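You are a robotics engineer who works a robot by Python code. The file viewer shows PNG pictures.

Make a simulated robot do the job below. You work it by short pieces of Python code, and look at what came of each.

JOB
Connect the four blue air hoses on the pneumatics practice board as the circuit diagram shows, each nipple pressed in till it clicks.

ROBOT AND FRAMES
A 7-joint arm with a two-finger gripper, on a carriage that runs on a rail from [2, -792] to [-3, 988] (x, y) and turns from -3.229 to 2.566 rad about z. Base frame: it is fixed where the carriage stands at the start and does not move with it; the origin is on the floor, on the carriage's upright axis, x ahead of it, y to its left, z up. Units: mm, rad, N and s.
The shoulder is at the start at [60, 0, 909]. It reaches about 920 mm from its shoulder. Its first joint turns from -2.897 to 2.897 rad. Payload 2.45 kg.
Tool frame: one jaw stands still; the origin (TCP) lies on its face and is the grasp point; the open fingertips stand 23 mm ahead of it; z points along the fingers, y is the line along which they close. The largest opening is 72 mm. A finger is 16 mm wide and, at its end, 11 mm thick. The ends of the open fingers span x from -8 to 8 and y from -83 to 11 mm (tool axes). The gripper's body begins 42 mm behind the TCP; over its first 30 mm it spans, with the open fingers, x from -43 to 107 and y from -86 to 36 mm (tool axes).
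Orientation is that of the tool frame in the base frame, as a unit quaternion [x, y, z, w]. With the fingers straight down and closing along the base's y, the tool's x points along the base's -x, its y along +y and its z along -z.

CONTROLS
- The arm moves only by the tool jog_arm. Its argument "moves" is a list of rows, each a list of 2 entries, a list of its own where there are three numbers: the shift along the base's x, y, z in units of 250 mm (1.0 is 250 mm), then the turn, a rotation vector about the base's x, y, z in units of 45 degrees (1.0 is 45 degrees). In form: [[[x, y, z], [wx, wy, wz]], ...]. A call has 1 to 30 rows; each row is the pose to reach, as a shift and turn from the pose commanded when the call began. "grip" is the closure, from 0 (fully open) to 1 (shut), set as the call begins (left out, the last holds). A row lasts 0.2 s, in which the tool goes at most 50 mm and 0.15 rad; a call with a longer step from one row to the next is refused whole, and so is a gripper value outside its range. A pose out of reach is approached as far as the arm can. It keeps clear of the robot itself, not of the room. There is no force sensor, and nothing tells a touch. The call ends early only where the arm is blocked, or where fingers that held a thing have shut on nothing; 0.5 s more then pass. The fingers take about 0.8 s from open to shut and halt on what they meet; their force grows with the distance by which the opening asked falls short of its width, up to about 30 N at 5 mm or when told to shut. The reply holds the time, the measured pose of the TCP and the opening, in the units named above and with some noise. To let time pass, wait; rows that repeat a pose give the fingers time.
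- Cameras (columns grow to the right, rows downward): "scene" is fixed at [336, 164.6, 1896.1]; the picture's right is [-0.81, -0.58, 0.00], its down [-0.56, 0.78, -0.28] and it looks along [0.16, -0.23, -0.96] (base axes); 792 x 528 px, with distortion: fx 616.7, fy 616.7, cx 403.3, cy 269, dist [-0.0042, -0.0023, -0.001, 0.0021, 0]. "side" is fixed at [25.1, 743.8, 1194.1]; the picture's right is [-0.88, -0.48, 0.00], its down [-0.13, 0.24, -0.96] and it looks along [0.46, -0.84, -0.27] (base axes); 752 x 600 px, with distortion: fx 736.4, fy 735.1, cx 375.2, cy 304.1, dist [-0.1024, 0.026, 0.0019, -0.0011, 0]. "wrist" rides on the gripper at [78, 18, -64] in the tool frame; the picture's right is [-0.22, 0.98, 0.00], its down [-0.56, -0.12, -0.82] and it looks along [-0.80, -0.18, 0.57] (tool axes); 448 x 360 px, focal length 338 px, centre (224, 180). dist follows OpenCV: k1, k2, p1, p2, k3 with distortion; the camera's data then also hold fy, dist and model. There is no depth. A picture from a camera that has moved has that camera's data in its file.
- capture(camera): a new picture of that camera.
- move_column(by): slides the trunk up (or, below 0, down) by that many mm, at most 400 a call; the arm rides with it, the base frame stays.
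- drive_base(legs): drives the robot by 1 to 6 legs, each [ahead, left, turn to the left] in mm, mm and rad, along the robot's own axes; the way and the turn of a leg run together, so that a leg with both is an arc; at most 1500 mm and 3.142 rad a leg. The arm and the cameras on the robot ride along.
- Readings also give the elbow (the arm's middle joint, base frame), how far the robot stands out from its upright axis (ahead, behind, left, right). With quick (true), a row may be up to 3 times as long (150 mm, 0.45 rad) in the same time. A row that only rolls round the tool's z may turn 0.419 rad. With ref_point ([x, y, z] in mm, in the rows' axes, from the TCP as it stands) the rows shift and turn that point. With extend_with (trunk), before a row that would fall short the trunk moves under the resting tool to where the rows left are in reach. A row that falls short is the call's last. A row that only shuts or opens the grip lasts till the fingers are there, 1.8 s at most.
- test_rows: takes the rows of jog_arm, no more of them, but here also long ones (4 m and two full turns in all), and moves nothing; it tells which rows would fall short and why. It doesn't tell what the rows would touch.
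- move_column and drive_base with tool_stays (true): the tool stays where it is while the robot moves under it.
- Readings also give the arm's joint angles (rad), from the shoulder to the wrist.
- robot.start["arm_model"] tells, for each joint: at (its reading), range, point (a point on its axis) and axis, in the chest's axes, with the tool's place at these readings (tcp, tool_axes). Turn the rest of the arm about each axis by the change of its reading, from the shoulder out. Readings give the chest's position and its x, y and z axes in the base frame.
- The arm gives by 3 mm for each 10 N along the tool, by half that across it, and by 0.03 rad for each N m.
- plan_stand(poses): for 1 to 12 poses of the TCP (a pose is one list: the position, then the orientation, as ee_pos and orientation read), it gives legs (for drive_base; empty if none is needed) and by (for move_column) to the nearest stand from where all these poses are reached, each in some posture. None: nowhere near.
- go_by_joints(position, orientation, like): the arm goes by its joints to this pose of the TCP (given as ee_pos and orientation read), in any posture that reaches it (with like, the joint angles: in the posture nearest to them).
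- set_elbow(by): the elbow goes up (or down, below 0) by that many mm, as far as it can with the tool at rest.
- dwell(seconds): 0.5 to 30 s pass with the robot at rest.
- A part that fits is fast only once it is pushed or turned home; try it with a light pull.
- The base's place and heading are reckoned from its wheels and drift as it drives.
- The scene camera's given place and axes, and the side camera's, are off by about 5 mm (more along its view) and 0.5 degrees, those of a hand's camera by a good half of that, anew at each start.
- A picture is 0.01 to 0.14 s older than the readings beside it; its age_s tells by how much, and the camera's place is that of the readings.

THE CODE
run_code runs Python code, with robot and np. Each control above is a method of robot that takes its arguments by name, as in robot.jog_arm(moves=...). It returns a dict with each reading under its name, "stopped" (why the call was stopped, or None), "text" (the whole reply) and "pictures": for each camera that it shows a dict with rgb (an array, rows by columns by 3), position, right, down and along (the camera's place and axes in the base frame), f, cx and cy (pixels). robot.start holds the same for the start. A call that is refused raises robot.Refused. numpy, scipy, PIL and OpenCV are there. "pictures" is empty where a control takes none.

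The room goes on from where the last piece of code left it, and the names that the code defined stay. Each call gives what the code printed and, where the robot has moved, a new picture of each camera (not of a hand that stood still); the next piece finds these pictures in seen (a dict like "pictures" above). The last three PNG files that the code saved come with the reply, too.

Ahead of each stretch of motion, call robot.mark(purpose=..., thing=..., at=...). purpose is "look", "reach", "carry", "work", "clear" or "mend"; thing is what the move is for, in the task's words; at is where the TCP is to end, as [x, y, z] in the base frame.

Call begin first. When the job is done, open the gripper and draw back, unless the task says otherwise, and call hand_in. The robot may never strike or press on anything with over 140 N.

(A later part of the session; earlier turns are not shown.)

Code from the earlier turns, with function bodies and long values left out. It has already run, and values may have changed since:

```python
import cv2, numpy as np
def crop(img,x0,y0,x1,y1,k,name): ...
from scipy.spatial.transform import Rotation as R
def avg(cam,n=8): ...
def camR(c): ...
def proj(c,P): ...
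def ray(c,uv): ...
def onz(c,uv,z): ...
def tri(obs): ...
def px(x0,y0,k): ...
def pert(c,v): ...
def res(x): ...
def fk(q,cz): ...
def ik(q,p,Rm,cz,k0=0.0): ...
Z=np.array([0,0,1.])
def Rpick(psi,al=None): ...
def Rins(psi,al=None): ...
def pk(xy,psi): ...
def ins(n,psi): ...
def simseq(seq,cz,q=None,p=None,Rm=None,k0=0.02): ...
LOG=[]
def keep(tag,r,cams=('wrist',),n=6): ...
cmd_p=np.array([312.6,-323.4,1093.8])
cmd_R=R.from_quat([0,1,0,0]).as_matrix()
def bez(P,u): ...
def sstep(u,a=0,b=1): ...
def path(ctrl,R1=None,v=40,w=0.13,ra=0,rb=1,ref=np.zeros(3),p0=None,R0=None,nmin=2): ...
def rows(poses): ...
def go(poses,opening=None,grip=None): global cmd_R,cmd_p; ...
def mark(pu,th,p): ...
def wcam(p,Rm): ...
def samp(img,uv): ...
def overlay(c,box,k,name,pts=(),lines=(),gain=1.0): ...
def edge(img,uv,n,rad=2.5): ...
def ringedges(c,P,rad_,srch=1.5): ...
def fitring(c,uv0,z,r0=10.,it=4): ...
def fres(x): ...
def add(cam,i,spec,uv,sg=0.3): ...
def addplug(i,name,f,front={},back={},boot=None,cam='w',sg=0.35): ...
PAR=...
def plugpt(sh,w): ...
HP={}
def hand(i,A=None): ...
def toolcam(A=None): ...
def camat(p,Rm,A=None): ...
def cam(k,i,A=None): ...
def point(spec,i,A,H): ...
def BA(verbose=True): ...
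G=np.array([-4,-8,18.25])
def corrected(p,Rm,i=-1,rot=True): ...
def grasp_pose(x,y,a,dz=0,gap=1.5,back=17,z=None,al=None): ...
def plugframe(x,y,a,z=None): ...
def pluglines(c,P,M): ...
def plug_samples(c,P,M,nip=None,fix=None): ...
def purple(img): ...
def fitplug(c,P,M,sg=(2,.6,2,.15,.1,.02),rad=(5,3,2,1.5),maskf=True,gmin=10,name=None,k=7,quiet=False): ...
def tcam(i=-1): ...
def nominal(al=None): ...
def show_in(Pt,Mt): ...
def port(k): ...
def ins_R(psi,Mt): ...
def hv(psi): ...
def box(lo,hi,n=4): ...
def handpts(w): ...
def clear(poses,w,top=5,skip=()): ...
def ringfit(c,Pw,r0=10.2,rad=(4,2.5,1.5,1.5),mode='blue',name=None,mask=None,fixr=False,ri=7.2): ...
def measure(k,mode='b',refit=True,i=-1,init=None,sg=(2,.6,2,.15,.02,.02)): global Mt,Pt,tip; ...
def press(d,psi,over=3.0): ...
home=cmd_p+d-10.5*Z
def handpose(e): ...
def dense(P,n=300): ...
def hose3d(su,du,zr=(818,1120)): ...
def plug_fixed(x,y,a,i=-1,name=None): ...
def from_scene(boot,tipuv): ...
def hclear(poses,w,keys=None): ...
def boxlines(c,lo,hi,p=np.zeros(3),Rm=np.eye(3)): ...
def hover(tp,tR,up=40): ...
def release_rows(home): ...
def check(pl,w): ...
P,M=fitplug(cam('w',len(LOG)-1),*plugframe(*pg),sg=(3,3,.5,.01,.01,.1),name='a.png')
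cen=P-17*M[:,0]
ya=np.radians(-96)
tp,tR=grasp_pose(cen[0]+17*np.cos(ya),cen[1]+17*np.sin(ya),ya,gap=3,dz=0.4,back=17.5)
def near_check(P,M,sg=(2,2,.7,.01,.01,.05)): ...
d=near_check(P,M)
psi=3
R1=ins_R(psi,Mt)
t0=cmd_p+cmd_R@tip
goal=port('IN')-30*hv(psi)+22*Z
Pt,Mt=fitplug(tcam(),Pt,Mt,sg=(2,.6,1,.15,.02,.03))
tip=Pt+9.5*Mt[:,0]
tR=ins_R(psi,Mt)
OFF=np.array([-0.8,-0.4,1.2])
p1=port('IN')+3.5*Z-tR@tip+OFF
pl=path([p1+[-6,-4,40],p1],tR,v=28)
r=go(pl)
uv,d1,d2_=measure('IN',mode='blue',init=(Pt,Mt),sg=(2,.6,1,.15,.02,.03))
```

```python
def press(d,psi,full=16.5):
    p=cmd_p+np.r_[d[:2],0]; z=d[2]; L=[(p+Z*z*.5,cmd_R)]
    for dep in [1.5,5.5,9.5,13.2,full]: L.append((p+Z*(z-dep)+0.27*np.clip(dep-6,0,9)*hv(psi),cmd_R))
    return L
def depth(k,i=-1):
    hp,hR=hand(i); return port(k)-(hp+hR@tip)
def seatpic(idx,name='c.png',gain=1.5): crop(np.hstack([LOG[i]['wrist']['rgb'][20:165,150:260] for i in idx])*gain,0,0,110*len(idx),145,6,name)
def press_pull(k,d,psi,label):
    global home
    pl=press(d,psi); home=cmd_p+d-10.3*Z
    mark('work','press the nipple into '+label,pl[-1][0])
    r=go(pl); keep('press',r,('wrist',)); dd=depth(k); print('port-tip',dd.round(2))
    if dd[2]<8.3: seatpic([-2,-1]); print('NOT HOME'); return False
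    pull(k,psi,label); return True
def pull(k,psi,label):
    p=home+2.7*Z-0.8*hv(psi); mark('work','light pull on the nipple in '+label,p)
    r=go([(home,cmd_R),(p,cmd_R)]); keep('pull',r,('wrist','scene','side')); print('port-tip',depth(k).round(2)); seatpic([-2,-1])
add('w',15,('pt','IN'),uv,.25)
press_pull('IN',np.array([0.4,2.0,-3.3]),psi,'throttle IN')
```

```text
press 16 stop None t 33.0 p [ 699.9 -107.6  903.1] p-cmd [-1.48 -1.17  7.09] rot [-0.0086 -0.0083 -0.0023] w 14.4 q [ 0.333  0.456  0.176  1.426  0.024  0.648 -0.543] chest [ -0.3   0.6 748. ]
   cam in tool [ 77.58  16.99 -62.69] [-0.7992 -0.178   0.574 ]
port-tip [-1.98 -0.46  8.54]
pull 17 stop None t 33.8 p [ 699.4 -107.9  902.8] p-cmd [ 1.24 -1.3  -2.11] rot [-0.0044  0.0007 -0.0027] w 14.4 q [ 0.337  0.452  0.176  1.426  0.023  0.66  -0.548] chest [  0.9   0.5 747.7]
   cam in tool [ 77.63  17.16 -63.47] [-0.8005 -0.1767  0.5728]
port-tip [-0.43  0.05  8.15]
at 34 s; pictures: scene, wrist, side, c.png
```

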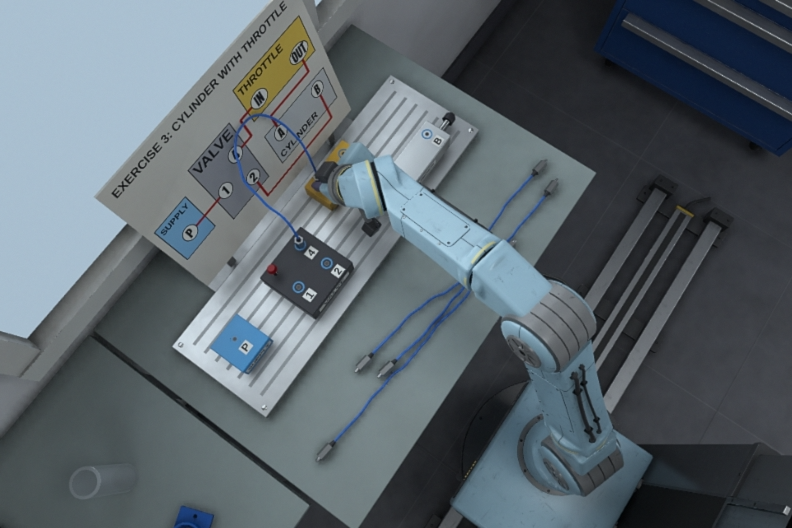

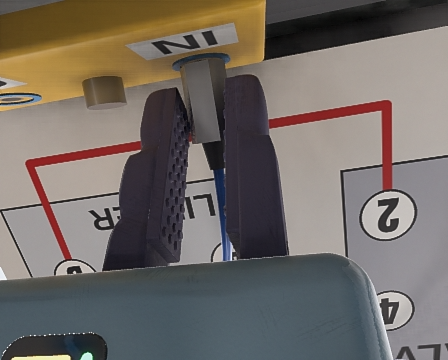

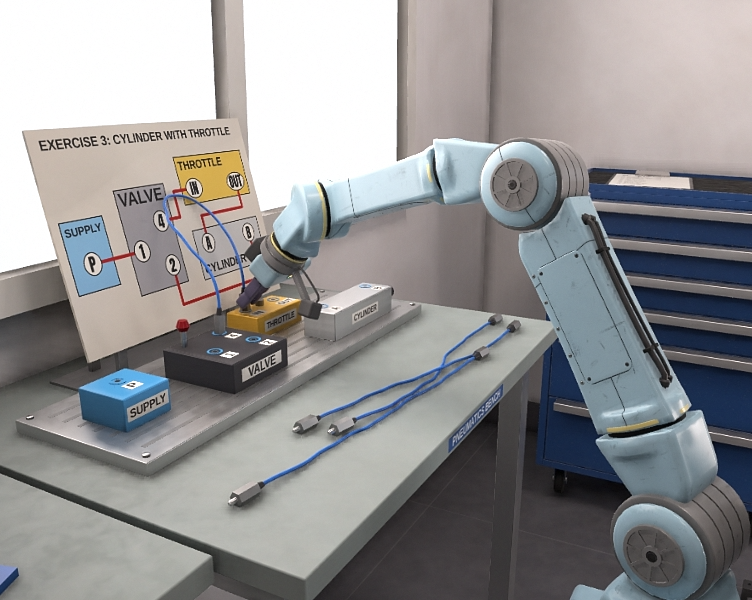

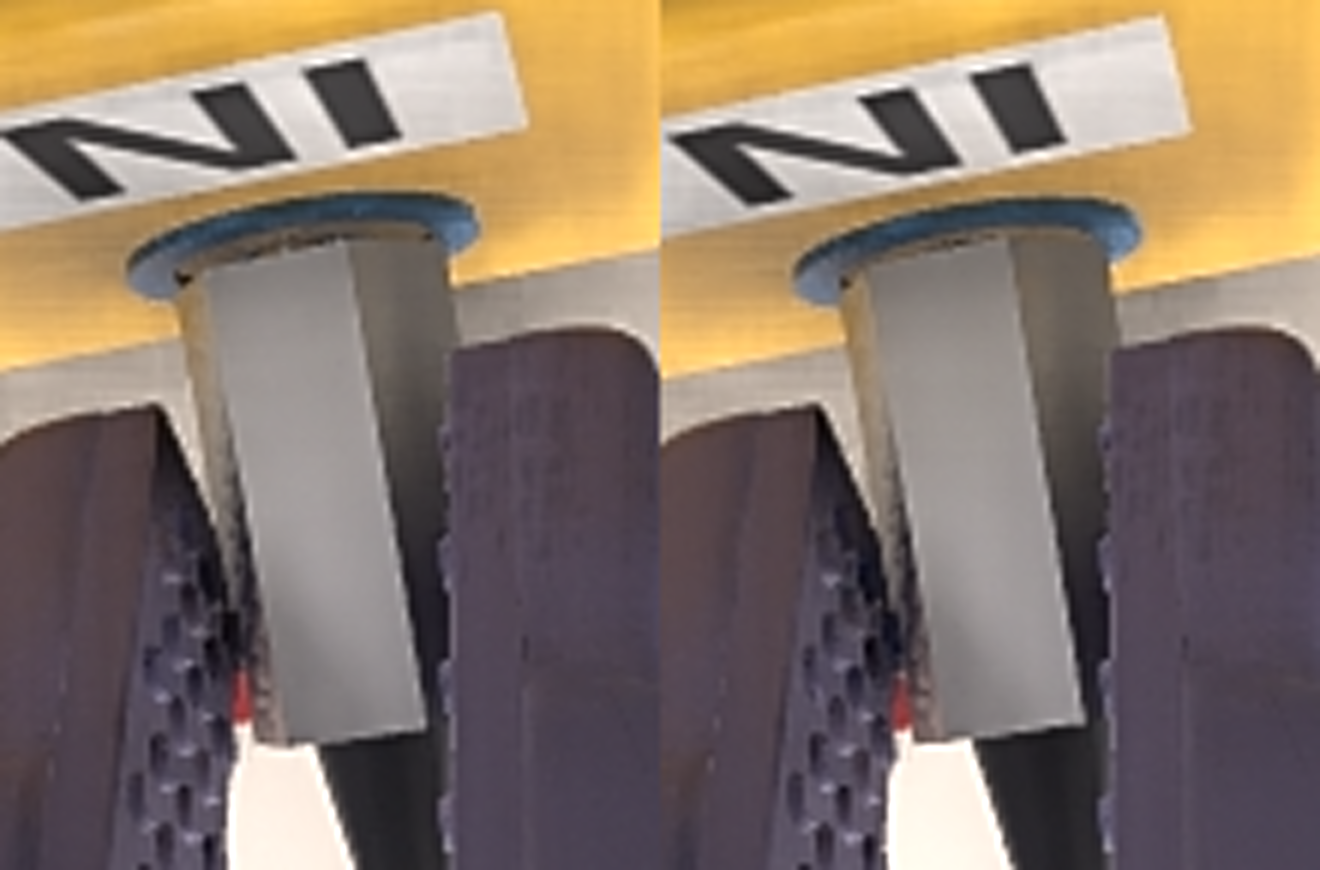

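```python
P15,M15=Pt.copy(),Mt.copy()
for i in [15,16,17]:
    Pq,Mq=fitplug(tcam(i),P15,M15,sg=(2,.6,1,.15,.08,.03)); show_in(Pq,Mq); hp,hR=hand(i); print('   front',(hp+hR@Pq-port('IN')).round(2),'axis',(hR@Mq[:,0]).round(3),'cmd-act',(LOG[i]['cp']-hp).round(2))
crop(np.vstack([np.hstack([LOG[i]['wrist']['rgb'][y:y+45,165:240]*g_ for i in idx]) for idx,y,g_ in[((9,10),52,2.2),((16,17),42,1.5)]]),0,0,150,90,11,'a.png')
u=proj(cam('d',17),port('IN'))[0].astype(int)
crop(np.hstack([LOG[i]['side']['rgb'][u[1]-35:u[1]+10,u[0]-20:u[0]+20] for i in(15,17)]),0,0,80,45,18,'b.png')
```

```text
fit [-0.011 -0.006  0.031  0.     0.002  0.   ] sd [0.066 0.074 0.272 0.005 0.009 0.003] n 84 med 0.11 {'F0': -0.06, 'N': 0.05, 'L180': -0.02, 'F60': -0.02, 'L0': 0.0, 'F120': -0.02, 'L60': 0.14, 'B60': 0.09, 'B0': -0.15, 'L120': -0.01, 'T': 0.23}
centre [-4.36 -7.52 20.58] tip [13.35 -7.96 40.63] alpha 48.55 side -0.95
   front [-0.38 -1.7  13.63] axis [ 0.006 -0.002 -1.   ] cmd-act [-0.33  1.21  0.57]
fit [-0.146 -0.028  0.115 -0.021 -0.091 -0.019] sd [0.058 0.078 0.215 0.006 0.011 0.004] n 73 med 0.14 {'F0': 0.19, 'N': 1.24, 'L180': 0.12, 'F60': -0.08, 'L0': 0.11, 'B120': 0.8, 'F120': 0.0, 'L60': 0.18, 'B60': 0.07, 'B0': -0.05, 'L120': 0.04, 'T': -0.34}
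centre [-4.39 -7.5  20.42] tip [15.12 -7.51 38.73] alpha 43.19 side -0.03
   front [0.18 0.72 1.16] axis [-0.08   0.004 -0.997] cmd-act [ 0.48  0.96 -6.39]
fit [-0.079  0.056 -0.147 -0.017 -0.053 -0.019] sd [0.057 0.076 0.245 0.006 0.011 0.004] n 74 med 0.16 {'F0': 0.24, 'N': -0.08, 'L180': 0.05, 'F60': 0.1, 'L0': 0.03, 'B120': -0.01, 'F120': -0.82, 'L60': 0.24, 'B60': -0.02, 'B0': -0.03, 'L120': -0.05, 'T': -0.88}
centre [-4.54 -7.57 20.65] tip [14.27 -7.56 39.67] alpha 45.33 side 0.03
   front [-0.4   0.17  1.46] axis [-0.05   0.011 -0.999] cmd-act [-1.46  1.43  1.97]
at 34 s; pictures: a.png, b.png
```

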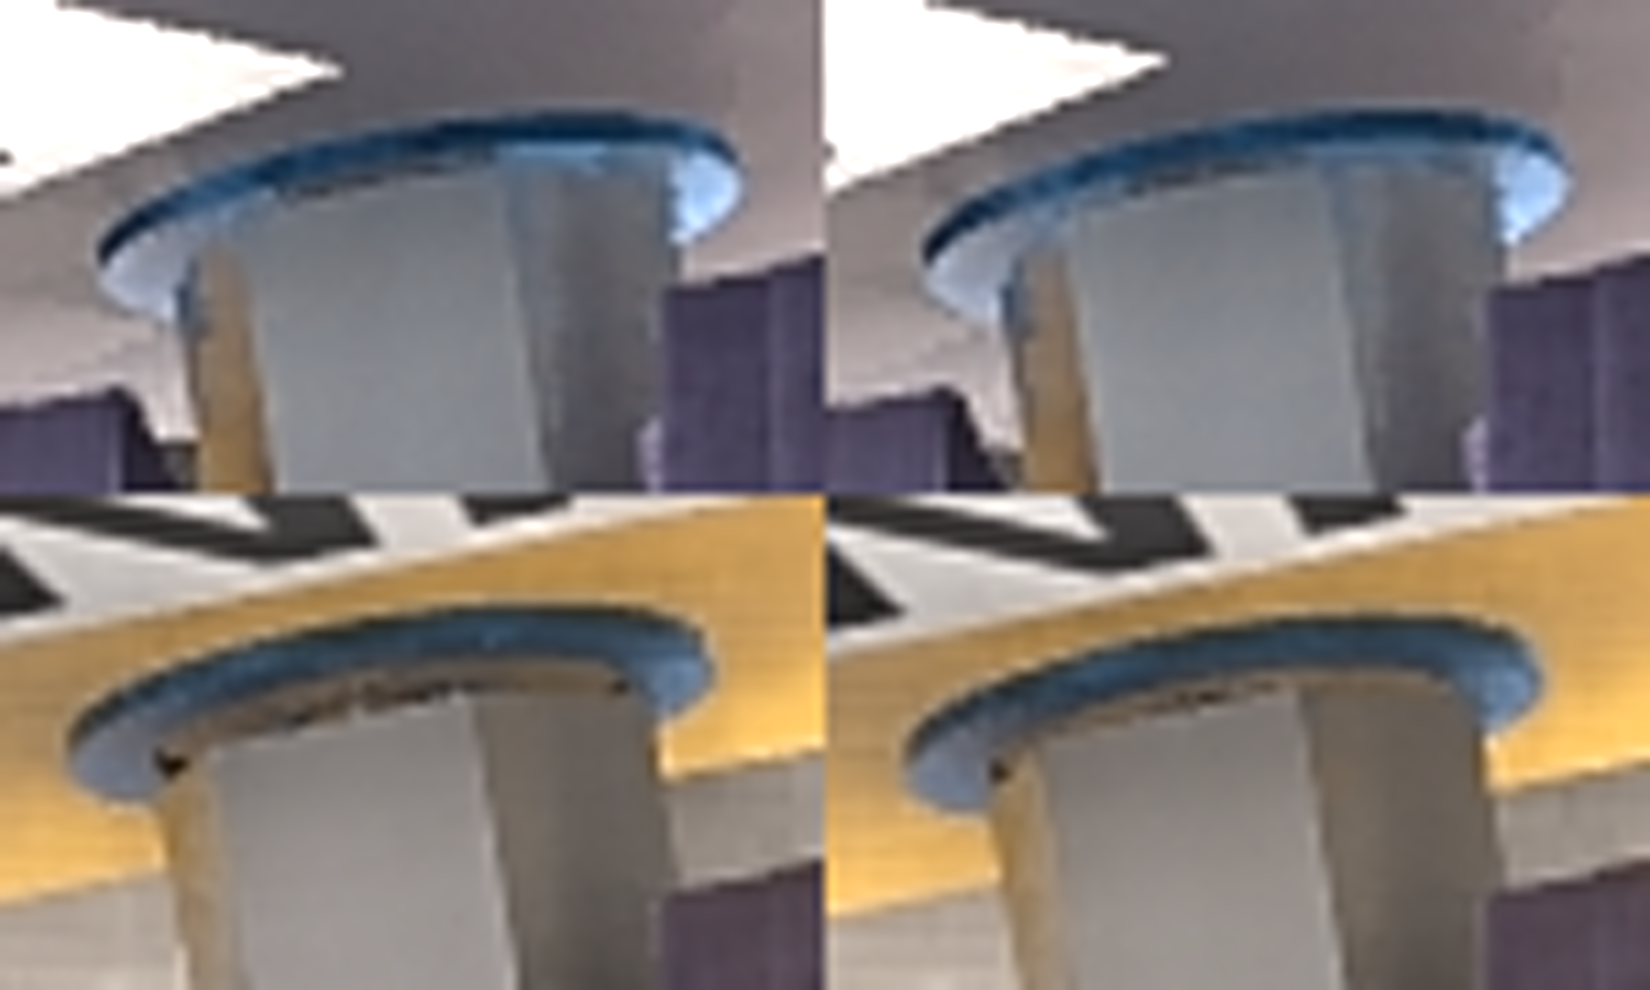

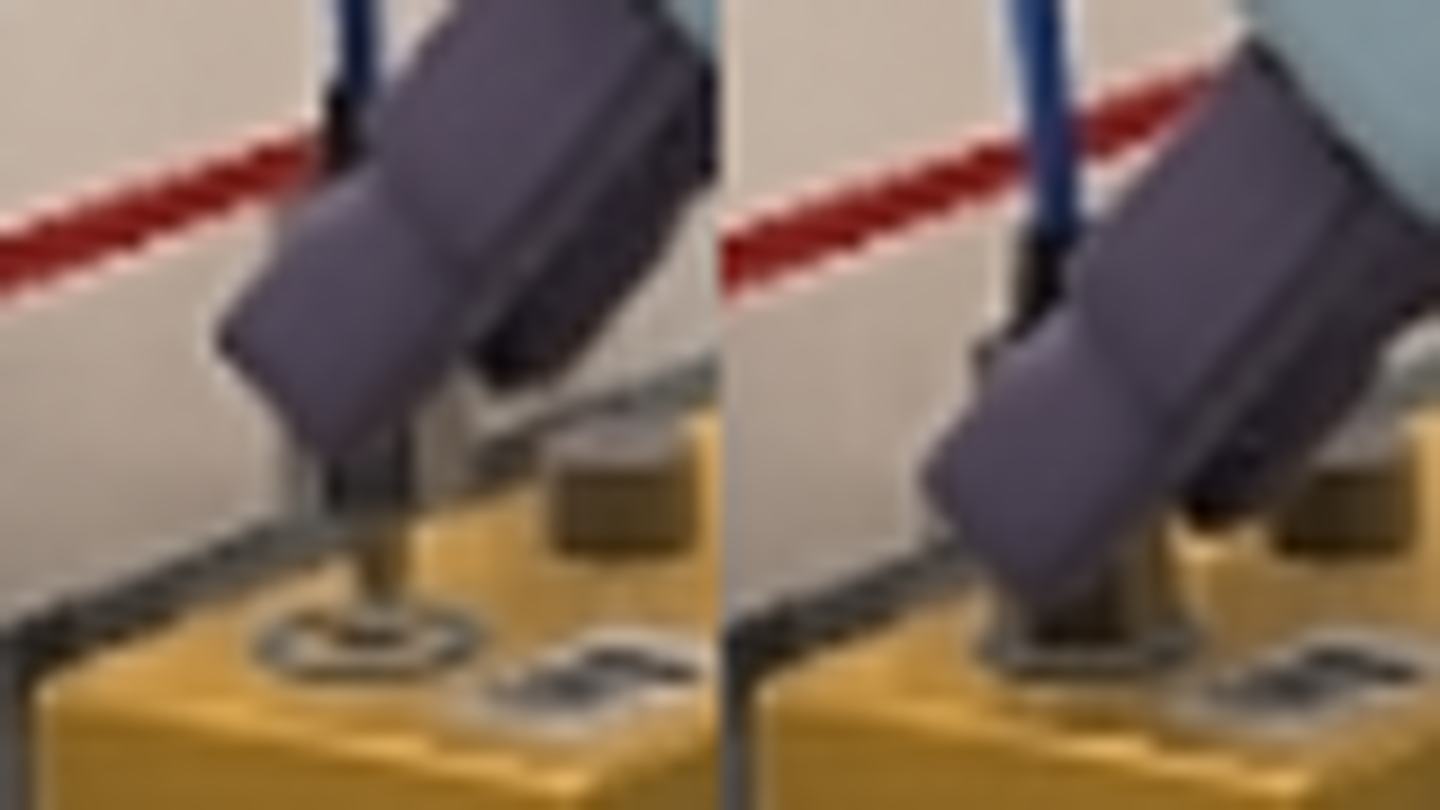

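```python
h=hv(psi); home=home-0.7*h
pl=[(home-0.9*h+1.0*Z,cmd_R),(home-0.2*h-3*Z,cmd_R),(home+0.8*h-6.7*Z,cmd_R)]
mark('work','press the nipple home in throttle IN',pl[-1][0])
r=go(pl); keep('press',r,('wrist',))
def seat(k,i=-1,init=None):
    Pq,Mq=fitplug(tcam(i),*(init or (Pt,Mt)),sg=(2,.6,.5,.15,.08,.03),quiet=True); show_in(Pq,Mq); hp,hR=hand(i); print('   front',(hp+hR@Pq-port(k)).round(2),'axis',(hR@Mq[:,0]).round(3),'cmd-act',(LOG[i]['cp']-hp).round(2)); return Pq,Mq
seat('IN')
crop(np.vstack([np.hstack([LOG[i]['wrist']['rgb'][y:y+45,165:240]*g_ for i in idx]) for idx,y,g_ in[((9,10),52,2.2),((17,18),42,1.5)]]),0,0,150,90,11,'a.png')
```

```text
press 18 stop None t 34.6 p [ 698.8 -107.9  900.9] p-cmd [-0.26 -1.35  5.39] rot [-0.0111 -0.0147 -0.0012] w 14.4 q [ 0.339  0.449  0.18   1.445  0.033  0.625 -0.545] chest [ -0.6   0.  750. ]
   cam in tool [ 77.92  16.29 -64.34] [-0.7999 -0.1788  0.5729]
centre [-3.24 -7.09 19.5 ] tip [15.15 -7.2  38.93] alpha 46.58 side -0.25
   front [-2.05  0.1  -0.4 ] axis [-0.013  0.001 -1.   ] cmd-act [ 0.13  1.7  -5.34]
at 35 s; pictures: scene, wrist, side, a.png
```

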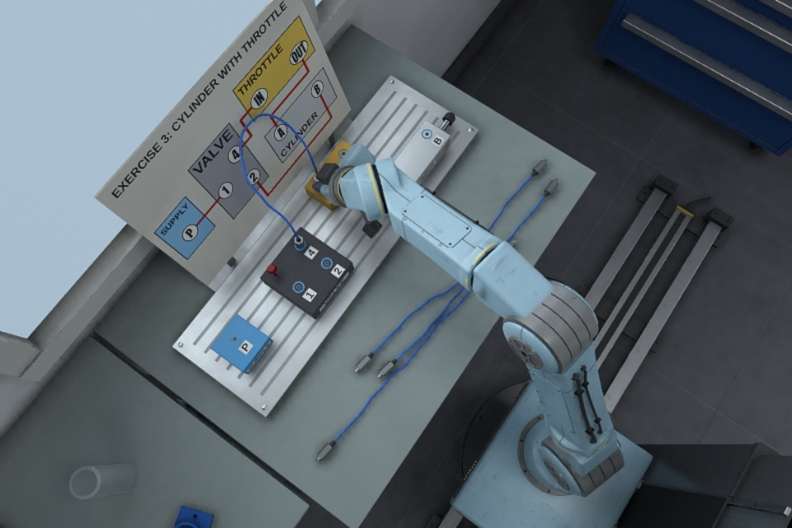

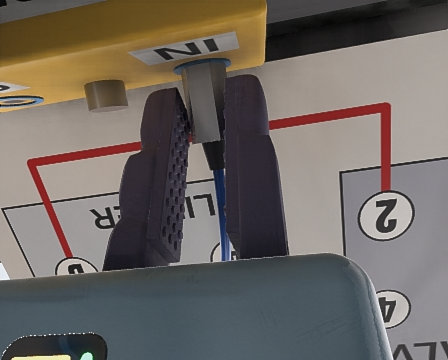

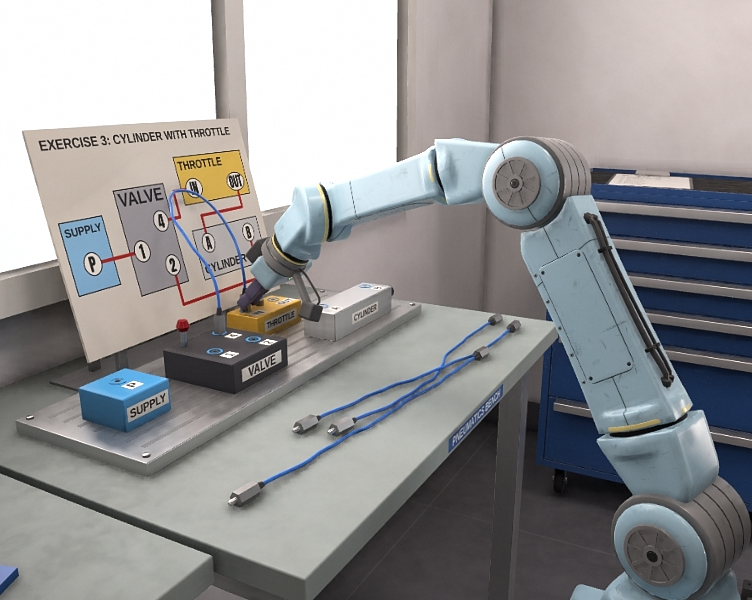

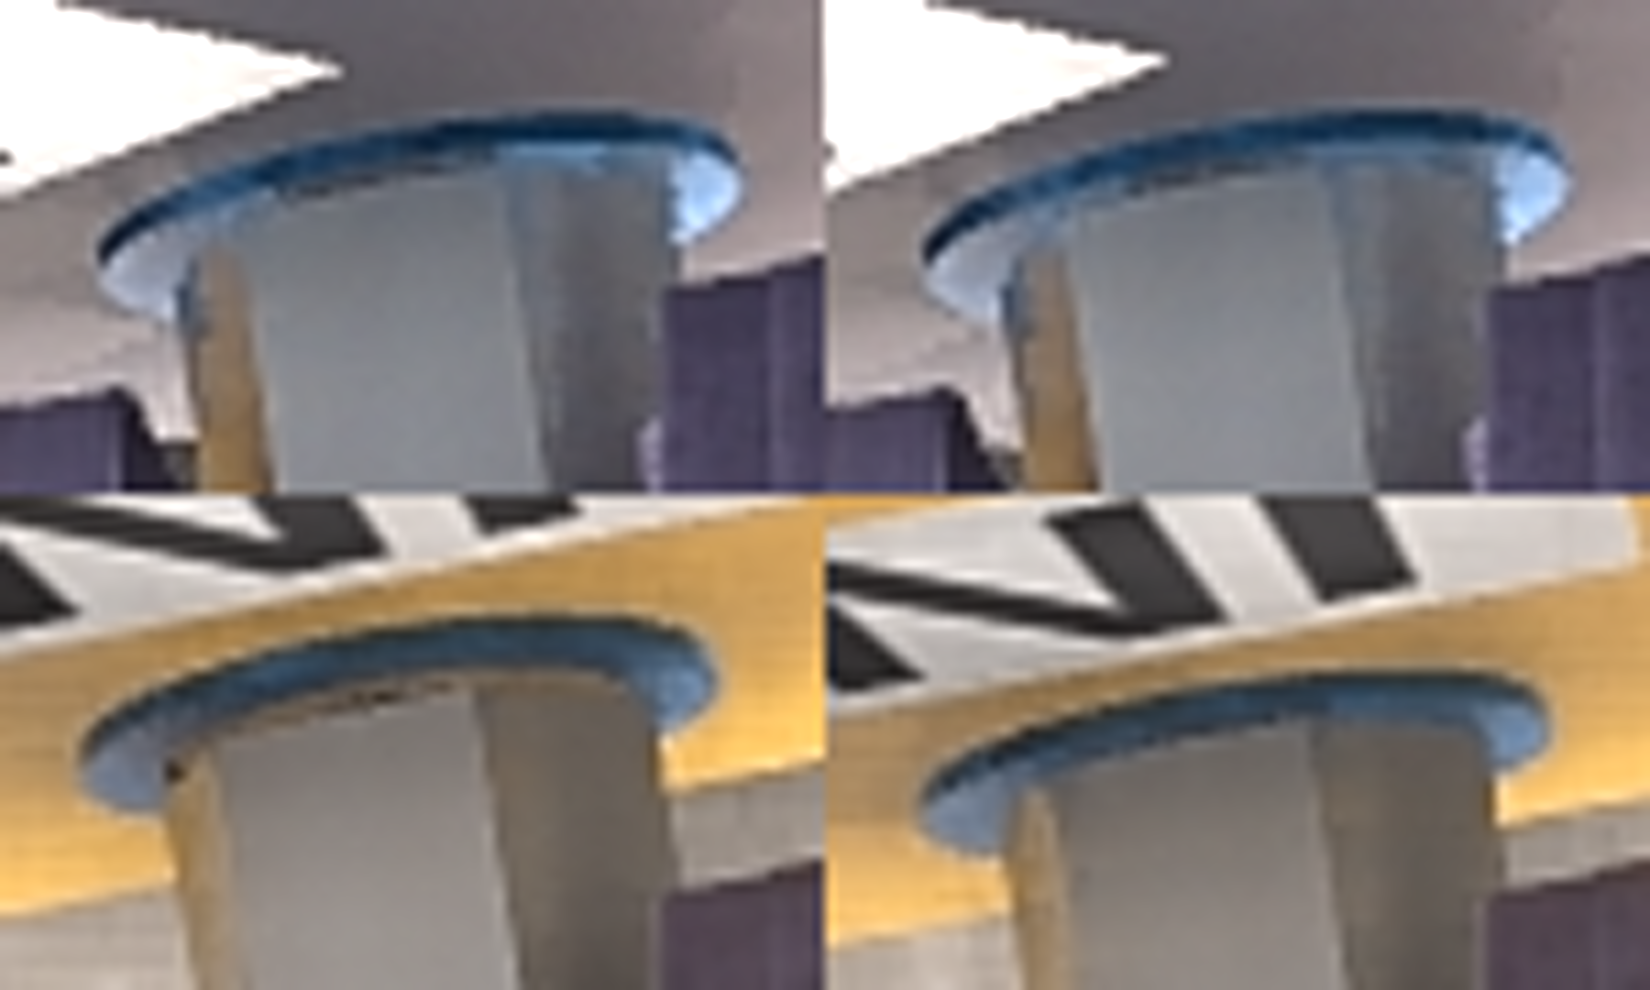

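```python
home=home-0.7*Z+0.5*h
pull('IN',psi,'throttle IN')
def seatcmp(idx,name='c.png',gain=1.5): crop(np.hstack([LOG[i]['wrist']['rgb'][40:160,160:245] for i in idx])*gain,0,0,85*len(idx),120,7,name)
seatcmp([17,18,19])
for k in ['h2L','h2R','h3L','h3R','h4L','h4R']: print(k,PAR[('plug',k)].round(2))
```

```text
pull 19 stop None t 35.4 p [ 699.  -107.9  901.1] p-cmd [ 1.04 -1.29 -3.11] rot [-0.0069 -0.0019 -0.0015] w 14.4 q [ 0.335  0.449  0.175  1.435  0.024  0.649 -0.545] chest [  0.    0.1 748.8]
   cam in tool [ 78.8   18.29 -64.91] [-0.7993 -0.1794  0.5735]
port-tip [ 0.68 -0.34  9.5 ]
h2L [467.25 111.08   1.44]
h2R [ 370.83 -384.37   -1.62]
h3L [430.05  95.69   1.37]
h3R [ 409.36 -406.67   -1.7 ]
h4L [433.19 267.79   1.45]
h4R [ 371.62 -236.98   -1.7 ]
at 35 s; pictures: scene, wrist, side, c.png
```

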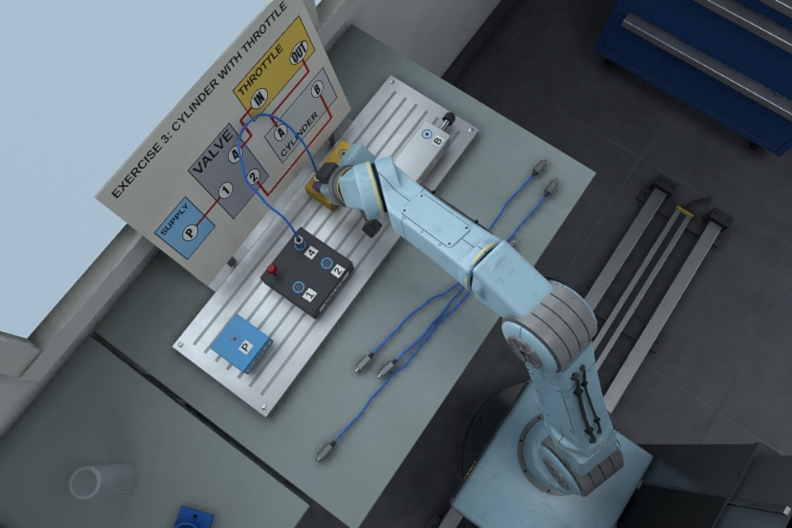

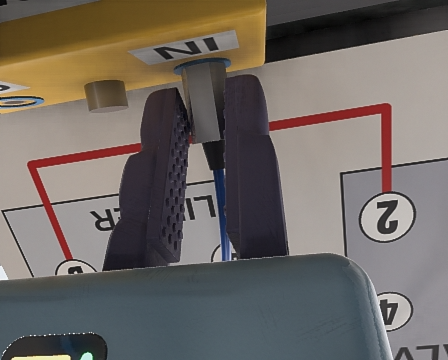

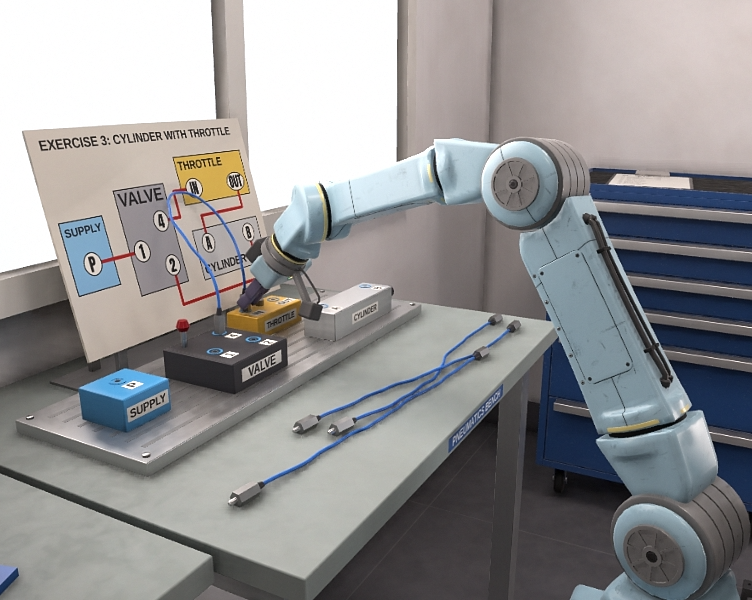

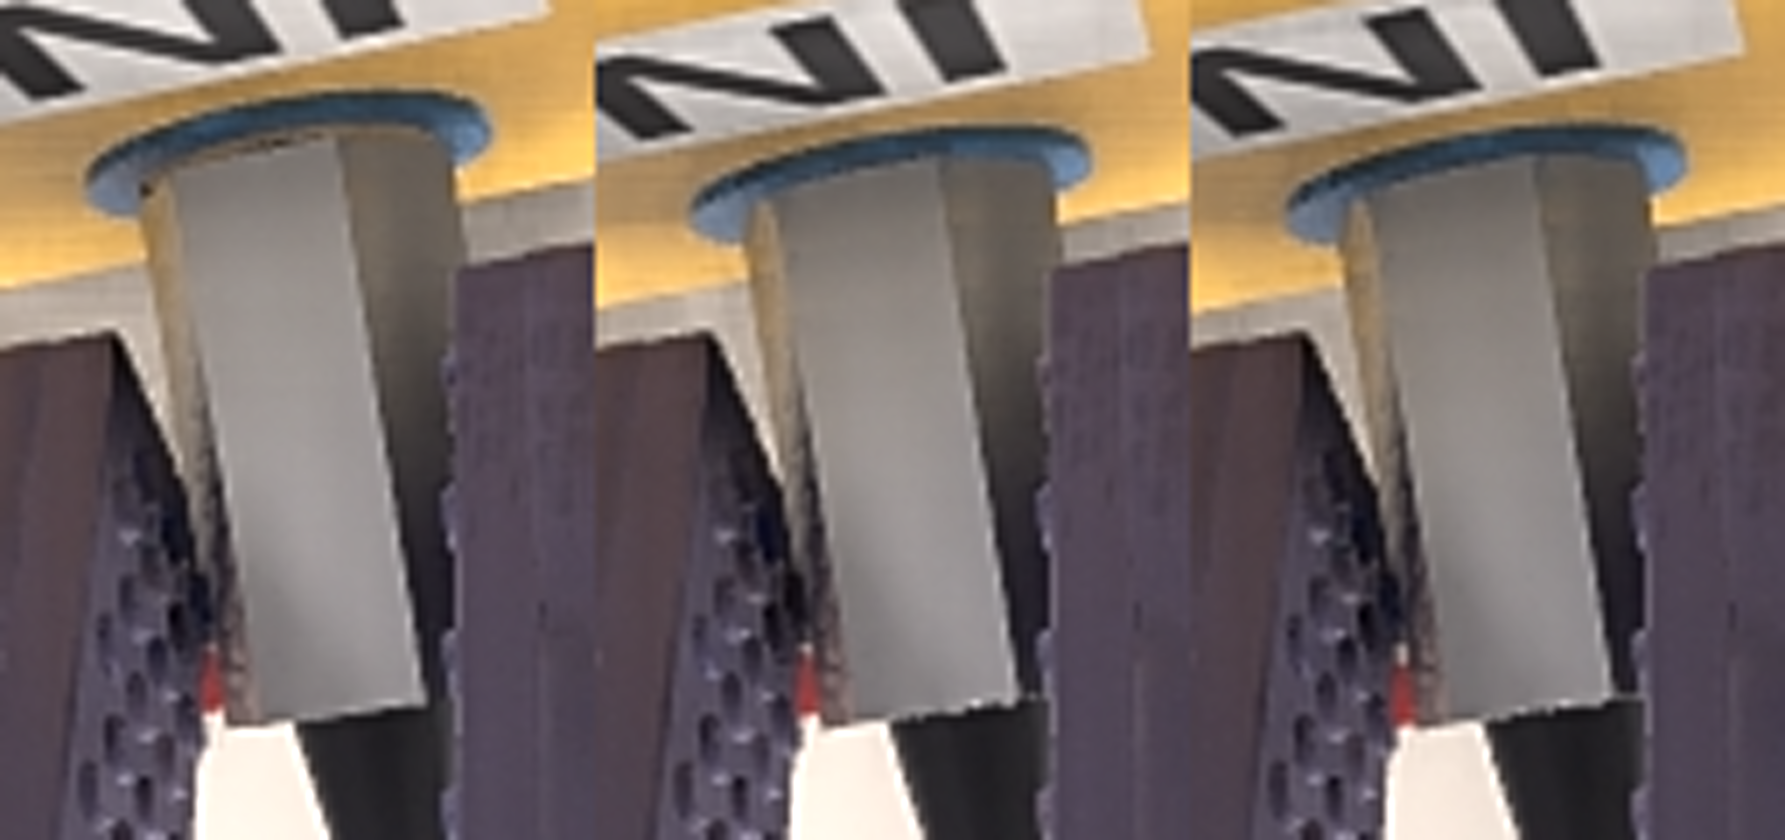

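```python
def stub(k): return port(k)+np.outer(np.arange(0,130,4),Z)
HOSE={'4':stub('4'),'IN':stub('IN')}
pg=plug_fixed(*PAR[('plug','h2L')]); print(pg)
pg=PAR[('plug','h2L')].copy()
tp,tR=grasp_pose(*pg,gap=2.2); clear([(tp,tR)],23,skip=('table',))
pre=hover(tp,tR)+OFF; rl=release_rows(home); p0=rl[-1][0]
pl=path([p0-110*cmd_R[:,2],pre+[10,-40,120],pre],tR,p0=p0,ra=.2,rb=.92,v=42)
assert check(rl+pl,23)>2
mark('clear','let go of the nipple in throttle IN',pl[1][0])
r=go(rl+pl[:2],opening=22.5)
mark('reach','second blue air hose, left nipple',pre)
r=go(pl[2:]); e=keep('pre3',r,('wrist','side','scene'))
P,M=fitplug(cam('w',len(LOG)-1),*plugframe(*pg),sg=(3,3,.5,.01,.01,.1),name='a.png'); print(P,np.degrees(np.arctan2(M[1,0],M[0,0])))
```

```text
fit [ 0.291 -0.547  0.    -0.     0.     0.007] sd [0.157 0.118 0.01  0.001 0.001 0.01 ] n 93 med 0.11 {'F0': -0.48, 'N': -0.02, 'F180': -0.11, 'L180': -0.17, 'F60': -0.02, 'L0': -0.03, 'B120': -0.25, 'F120': -0.06, 'L60': 0.05, 'B60': 0.07, 'B0': -0.14, 'L120': -0.0, 'T': 0.47, 'F240': 0.06, 'F300': 0.29}
[467.70726572 111.3118875    1.44593429]
clearance [(('body', 'board'), (55.2, 0)), (('fix', 'board'), (57.5, 0)), (('wrist', 'board'), (64.7, 0)), (('motor', 'board'), (67.9, 0)), (('wrist', 'valve'), (73.9, 0))]
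25 every row is in reach
clearance [(('mov', 'knob'), (3.7, 0)), (('mov', 'throttle'), (7.9, 1)), (('fix', 'throttle'), (8.5, 1)), (('fix', 'knob'), (37.6, 0)), (('cam', 'cyl'), (39.3, 0))]
hose 4 [(74, 'wrist'), (73, 'wrist'), (73, 'wrist'), (76, 'wrist'), (77, 'body'), (78, 'body'), (73, 'fix'), (72, 'fix'), (73, 'fix'), (76, 'fix'), (80, 'fix'), (86, 'fix'), (92, 'fix'), (99, 'fix'), (106, 'fix'), (111, 'body'), (116, 'body'), (122, 'body'), (128, 'body'), (134, 'wrist'), (138, 'wrist'), (144, 'wrist'), (151, 'wrist'), (158, 'wrist'), (158, 'wrist')]
hose IN [(7, 'fix'), (8, 'fix'), (9, 'mov'), (11, 'mov'), (20, 'mov'), (45, 'mov'), (69, 'mov'), (87, 'mov'), (103, 'mov'), (119, 'mov'), (129, 'motor'), (135, 'motor'), (141, 'motor'), (147, 'motor'), (154, 'motor'), (162, 'motor'), (171, 'motor'), (179, 'motor'), (188, 'motor'), (188, 'wrist'), (187, 'wrist'), (188, 'wrist'), (191, 'wrist'), (195, 'wrist'), (197, 'wrist')]
pre3 20 stop None t 41.4 p [482.   74.6 881.3] p-cmd [ 0.06  0.69 -1.8 ] rot [-0.0025 -0.0008  0.0035] w 22.4 q [0.175 0.192 0.023 1.946 0.522 1.459 0.688] chest [ -0.2   0.2 749.1]
   cam in tool [ 77.41  19.03 -64.84] [-0.7983 -0.1794  0.5747]
fit [ 0.043  0.034 -0.01   0.     0.002  0.002] sd [0.088 0.103 0.368 0.007 0.007 0.004] n 79 med 0.12 {'F0': 0.06, 'N': 0.07, 'L180': 0.01, 'F60': -0.04, 'L0': -0.04, 'B120': -0.26, 'F120': -0.28, 'L60': 0.03, 'B60': -0.18, 'B0': 0.38, 'L120': 0.02, 'T': 0.03}
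[467.17733787 111.13200132 827.05727027] 82.57791385278114
at 41 s; pictures: scene, wrist, side, a.png
```

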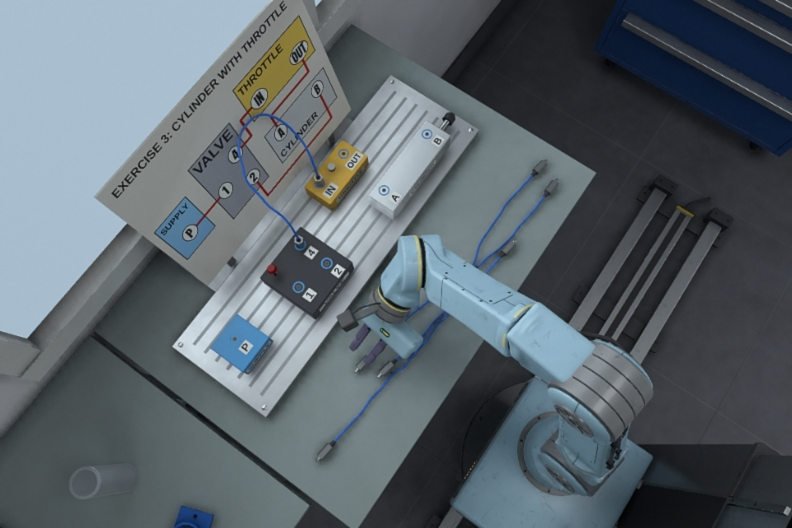

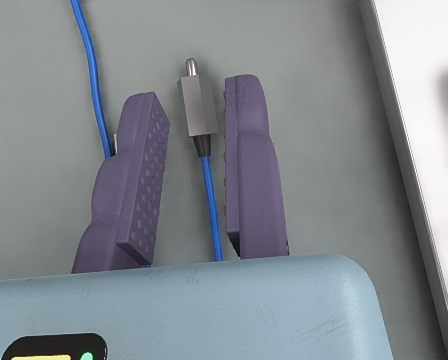

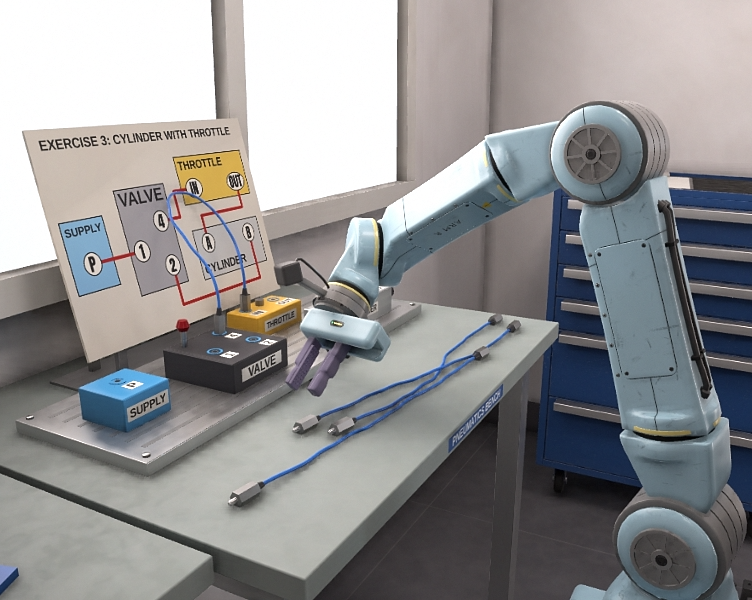

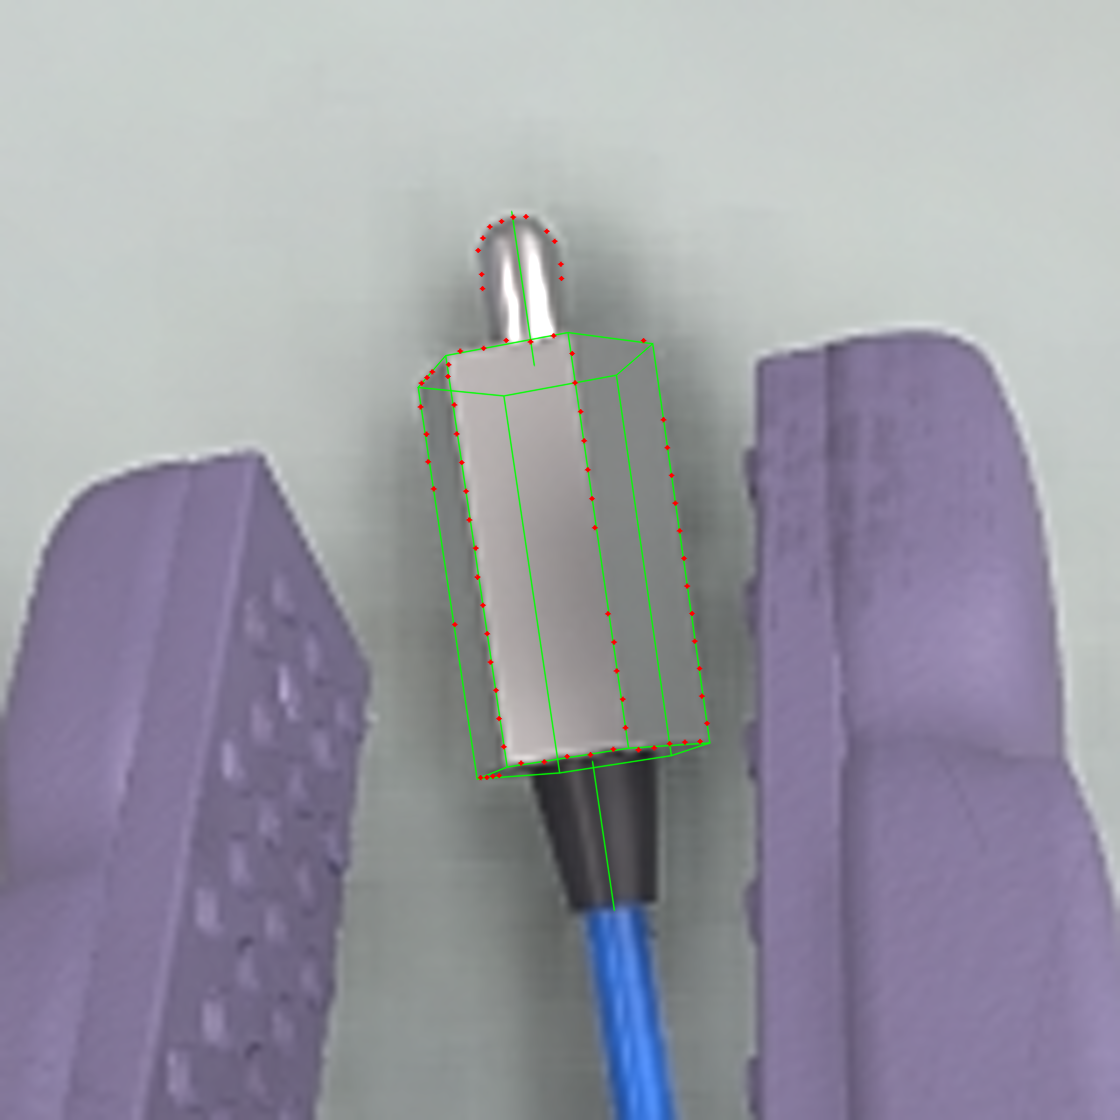

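```python
def grab(P,M,label,back=16,ya=None,gap=2.2,al=None,w=23,z=None):
    global Pt,Mt
    a=np.arctan2(M[1,0],M[0,0]); ya=a if ya is None else ya; cen=P-back*M[:,0]
    tp,tR=grasp_pose(cen[0]+back*np.cos(ya),cen[1]+back*np.sin(ya),ya,gap=gap,dz=0.2,back=back,al=al,z=z); assert clear([(tp,tR)],w,skip=('table',))>3
    p1,R1=corrected(tp,tR,rot=False); p1[2]=tp[2]+min(p1[2]-tp[2],1.4)
    mark('reach',label,p1)
    r=go(path([p1+[0,0,20]+0.5*tR[:,1],p1],R1,v=18)); keep('g',r,('wrist',))
    d=near_check(P,M)+(17-back)*M[:,0]
    assert np.linalg.norm(d)<4.5
    d[2]=np.clip(d[2]-.4,-1.8,1)
    r=go([(cmd_p+d*.7,cmd_R),(cmd_p+d,cmd_R)],grip=1.0); keep('c',r,('wrist',))
    Pt,Mt=fitplug(tcam(),*nominal(al),sg=(2,.6,2,.15,.02,.03),name='a.png',rad=(6,3,2,1.5)); show_in(Pt,Mt)
grab(P,M,'second blue air hose, left nipple',back=16.3)
```

```text
clearance [(('body', 'board'), (55.1, 0)), (('fix', 'board'), (57.4, 0)), (('wrist', 'board'), (64.6, 0)), (('motor', 'board'), (67.6, 0)), (('wrist', 'valve'), (73.7, 0))]
g 21 stop None t 42.6 p [472.1  80.9 842.8] p-cmd [-1.09 -1.16 -0.7 ] rot [-0.0025 -0.0008  0.0011] w 22.4 q [0.166 0.213 0.026 2.049 0.604 1.358 0.618] chest [ -0.2   0.2 749.1]
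   cam in tool [ 79.16  16.54 -64.63] [-0.7968 -0.177   0.5777]
centre [-3.84 -8.5  19.71] tip [13.15 -8.58 40.37] alpha 50.57 side -0.15
shift to ideal [ 0.36  1.18 -0.81]
c 22 stop None t 43.2 p [472.4  82.7 841.9] p-cmd [-1.23 -1.24 -0.39] rot [-0.0006 -0.0016 -0.0009] w 14.9 q [0.164 0.216 0.028 2.049 0.609 1.353 0.62 ] chest [ -0.2   0.2 749.1]
   cam in tool [ 78.93  17.4  -65.05] [-0.7995 -0.1772  0.5741]
fit [ 0.824  0.18   0.513  0.006  0.013 -0.   ] sd [0.086 0.101 0.371 0.007 0.008 0.003] n 71 med 0.13 {'F0': 0.09, 'N': 0.04, 'L180': 0.28, 'F60': 0.14, 'L0': 0.01, 'F120': 0.03, 'L60': 0.11, 'B60': -0.09, 'B0': 0.59, 'L120': -0.11, 'T': -0.05}
centre [-3.08 -7.48 18.55] tip [13.85 -7.48 39.27] alpha 50.76 side 0.01
at 43 s; pictures: scene, wrist, side, a.png
```

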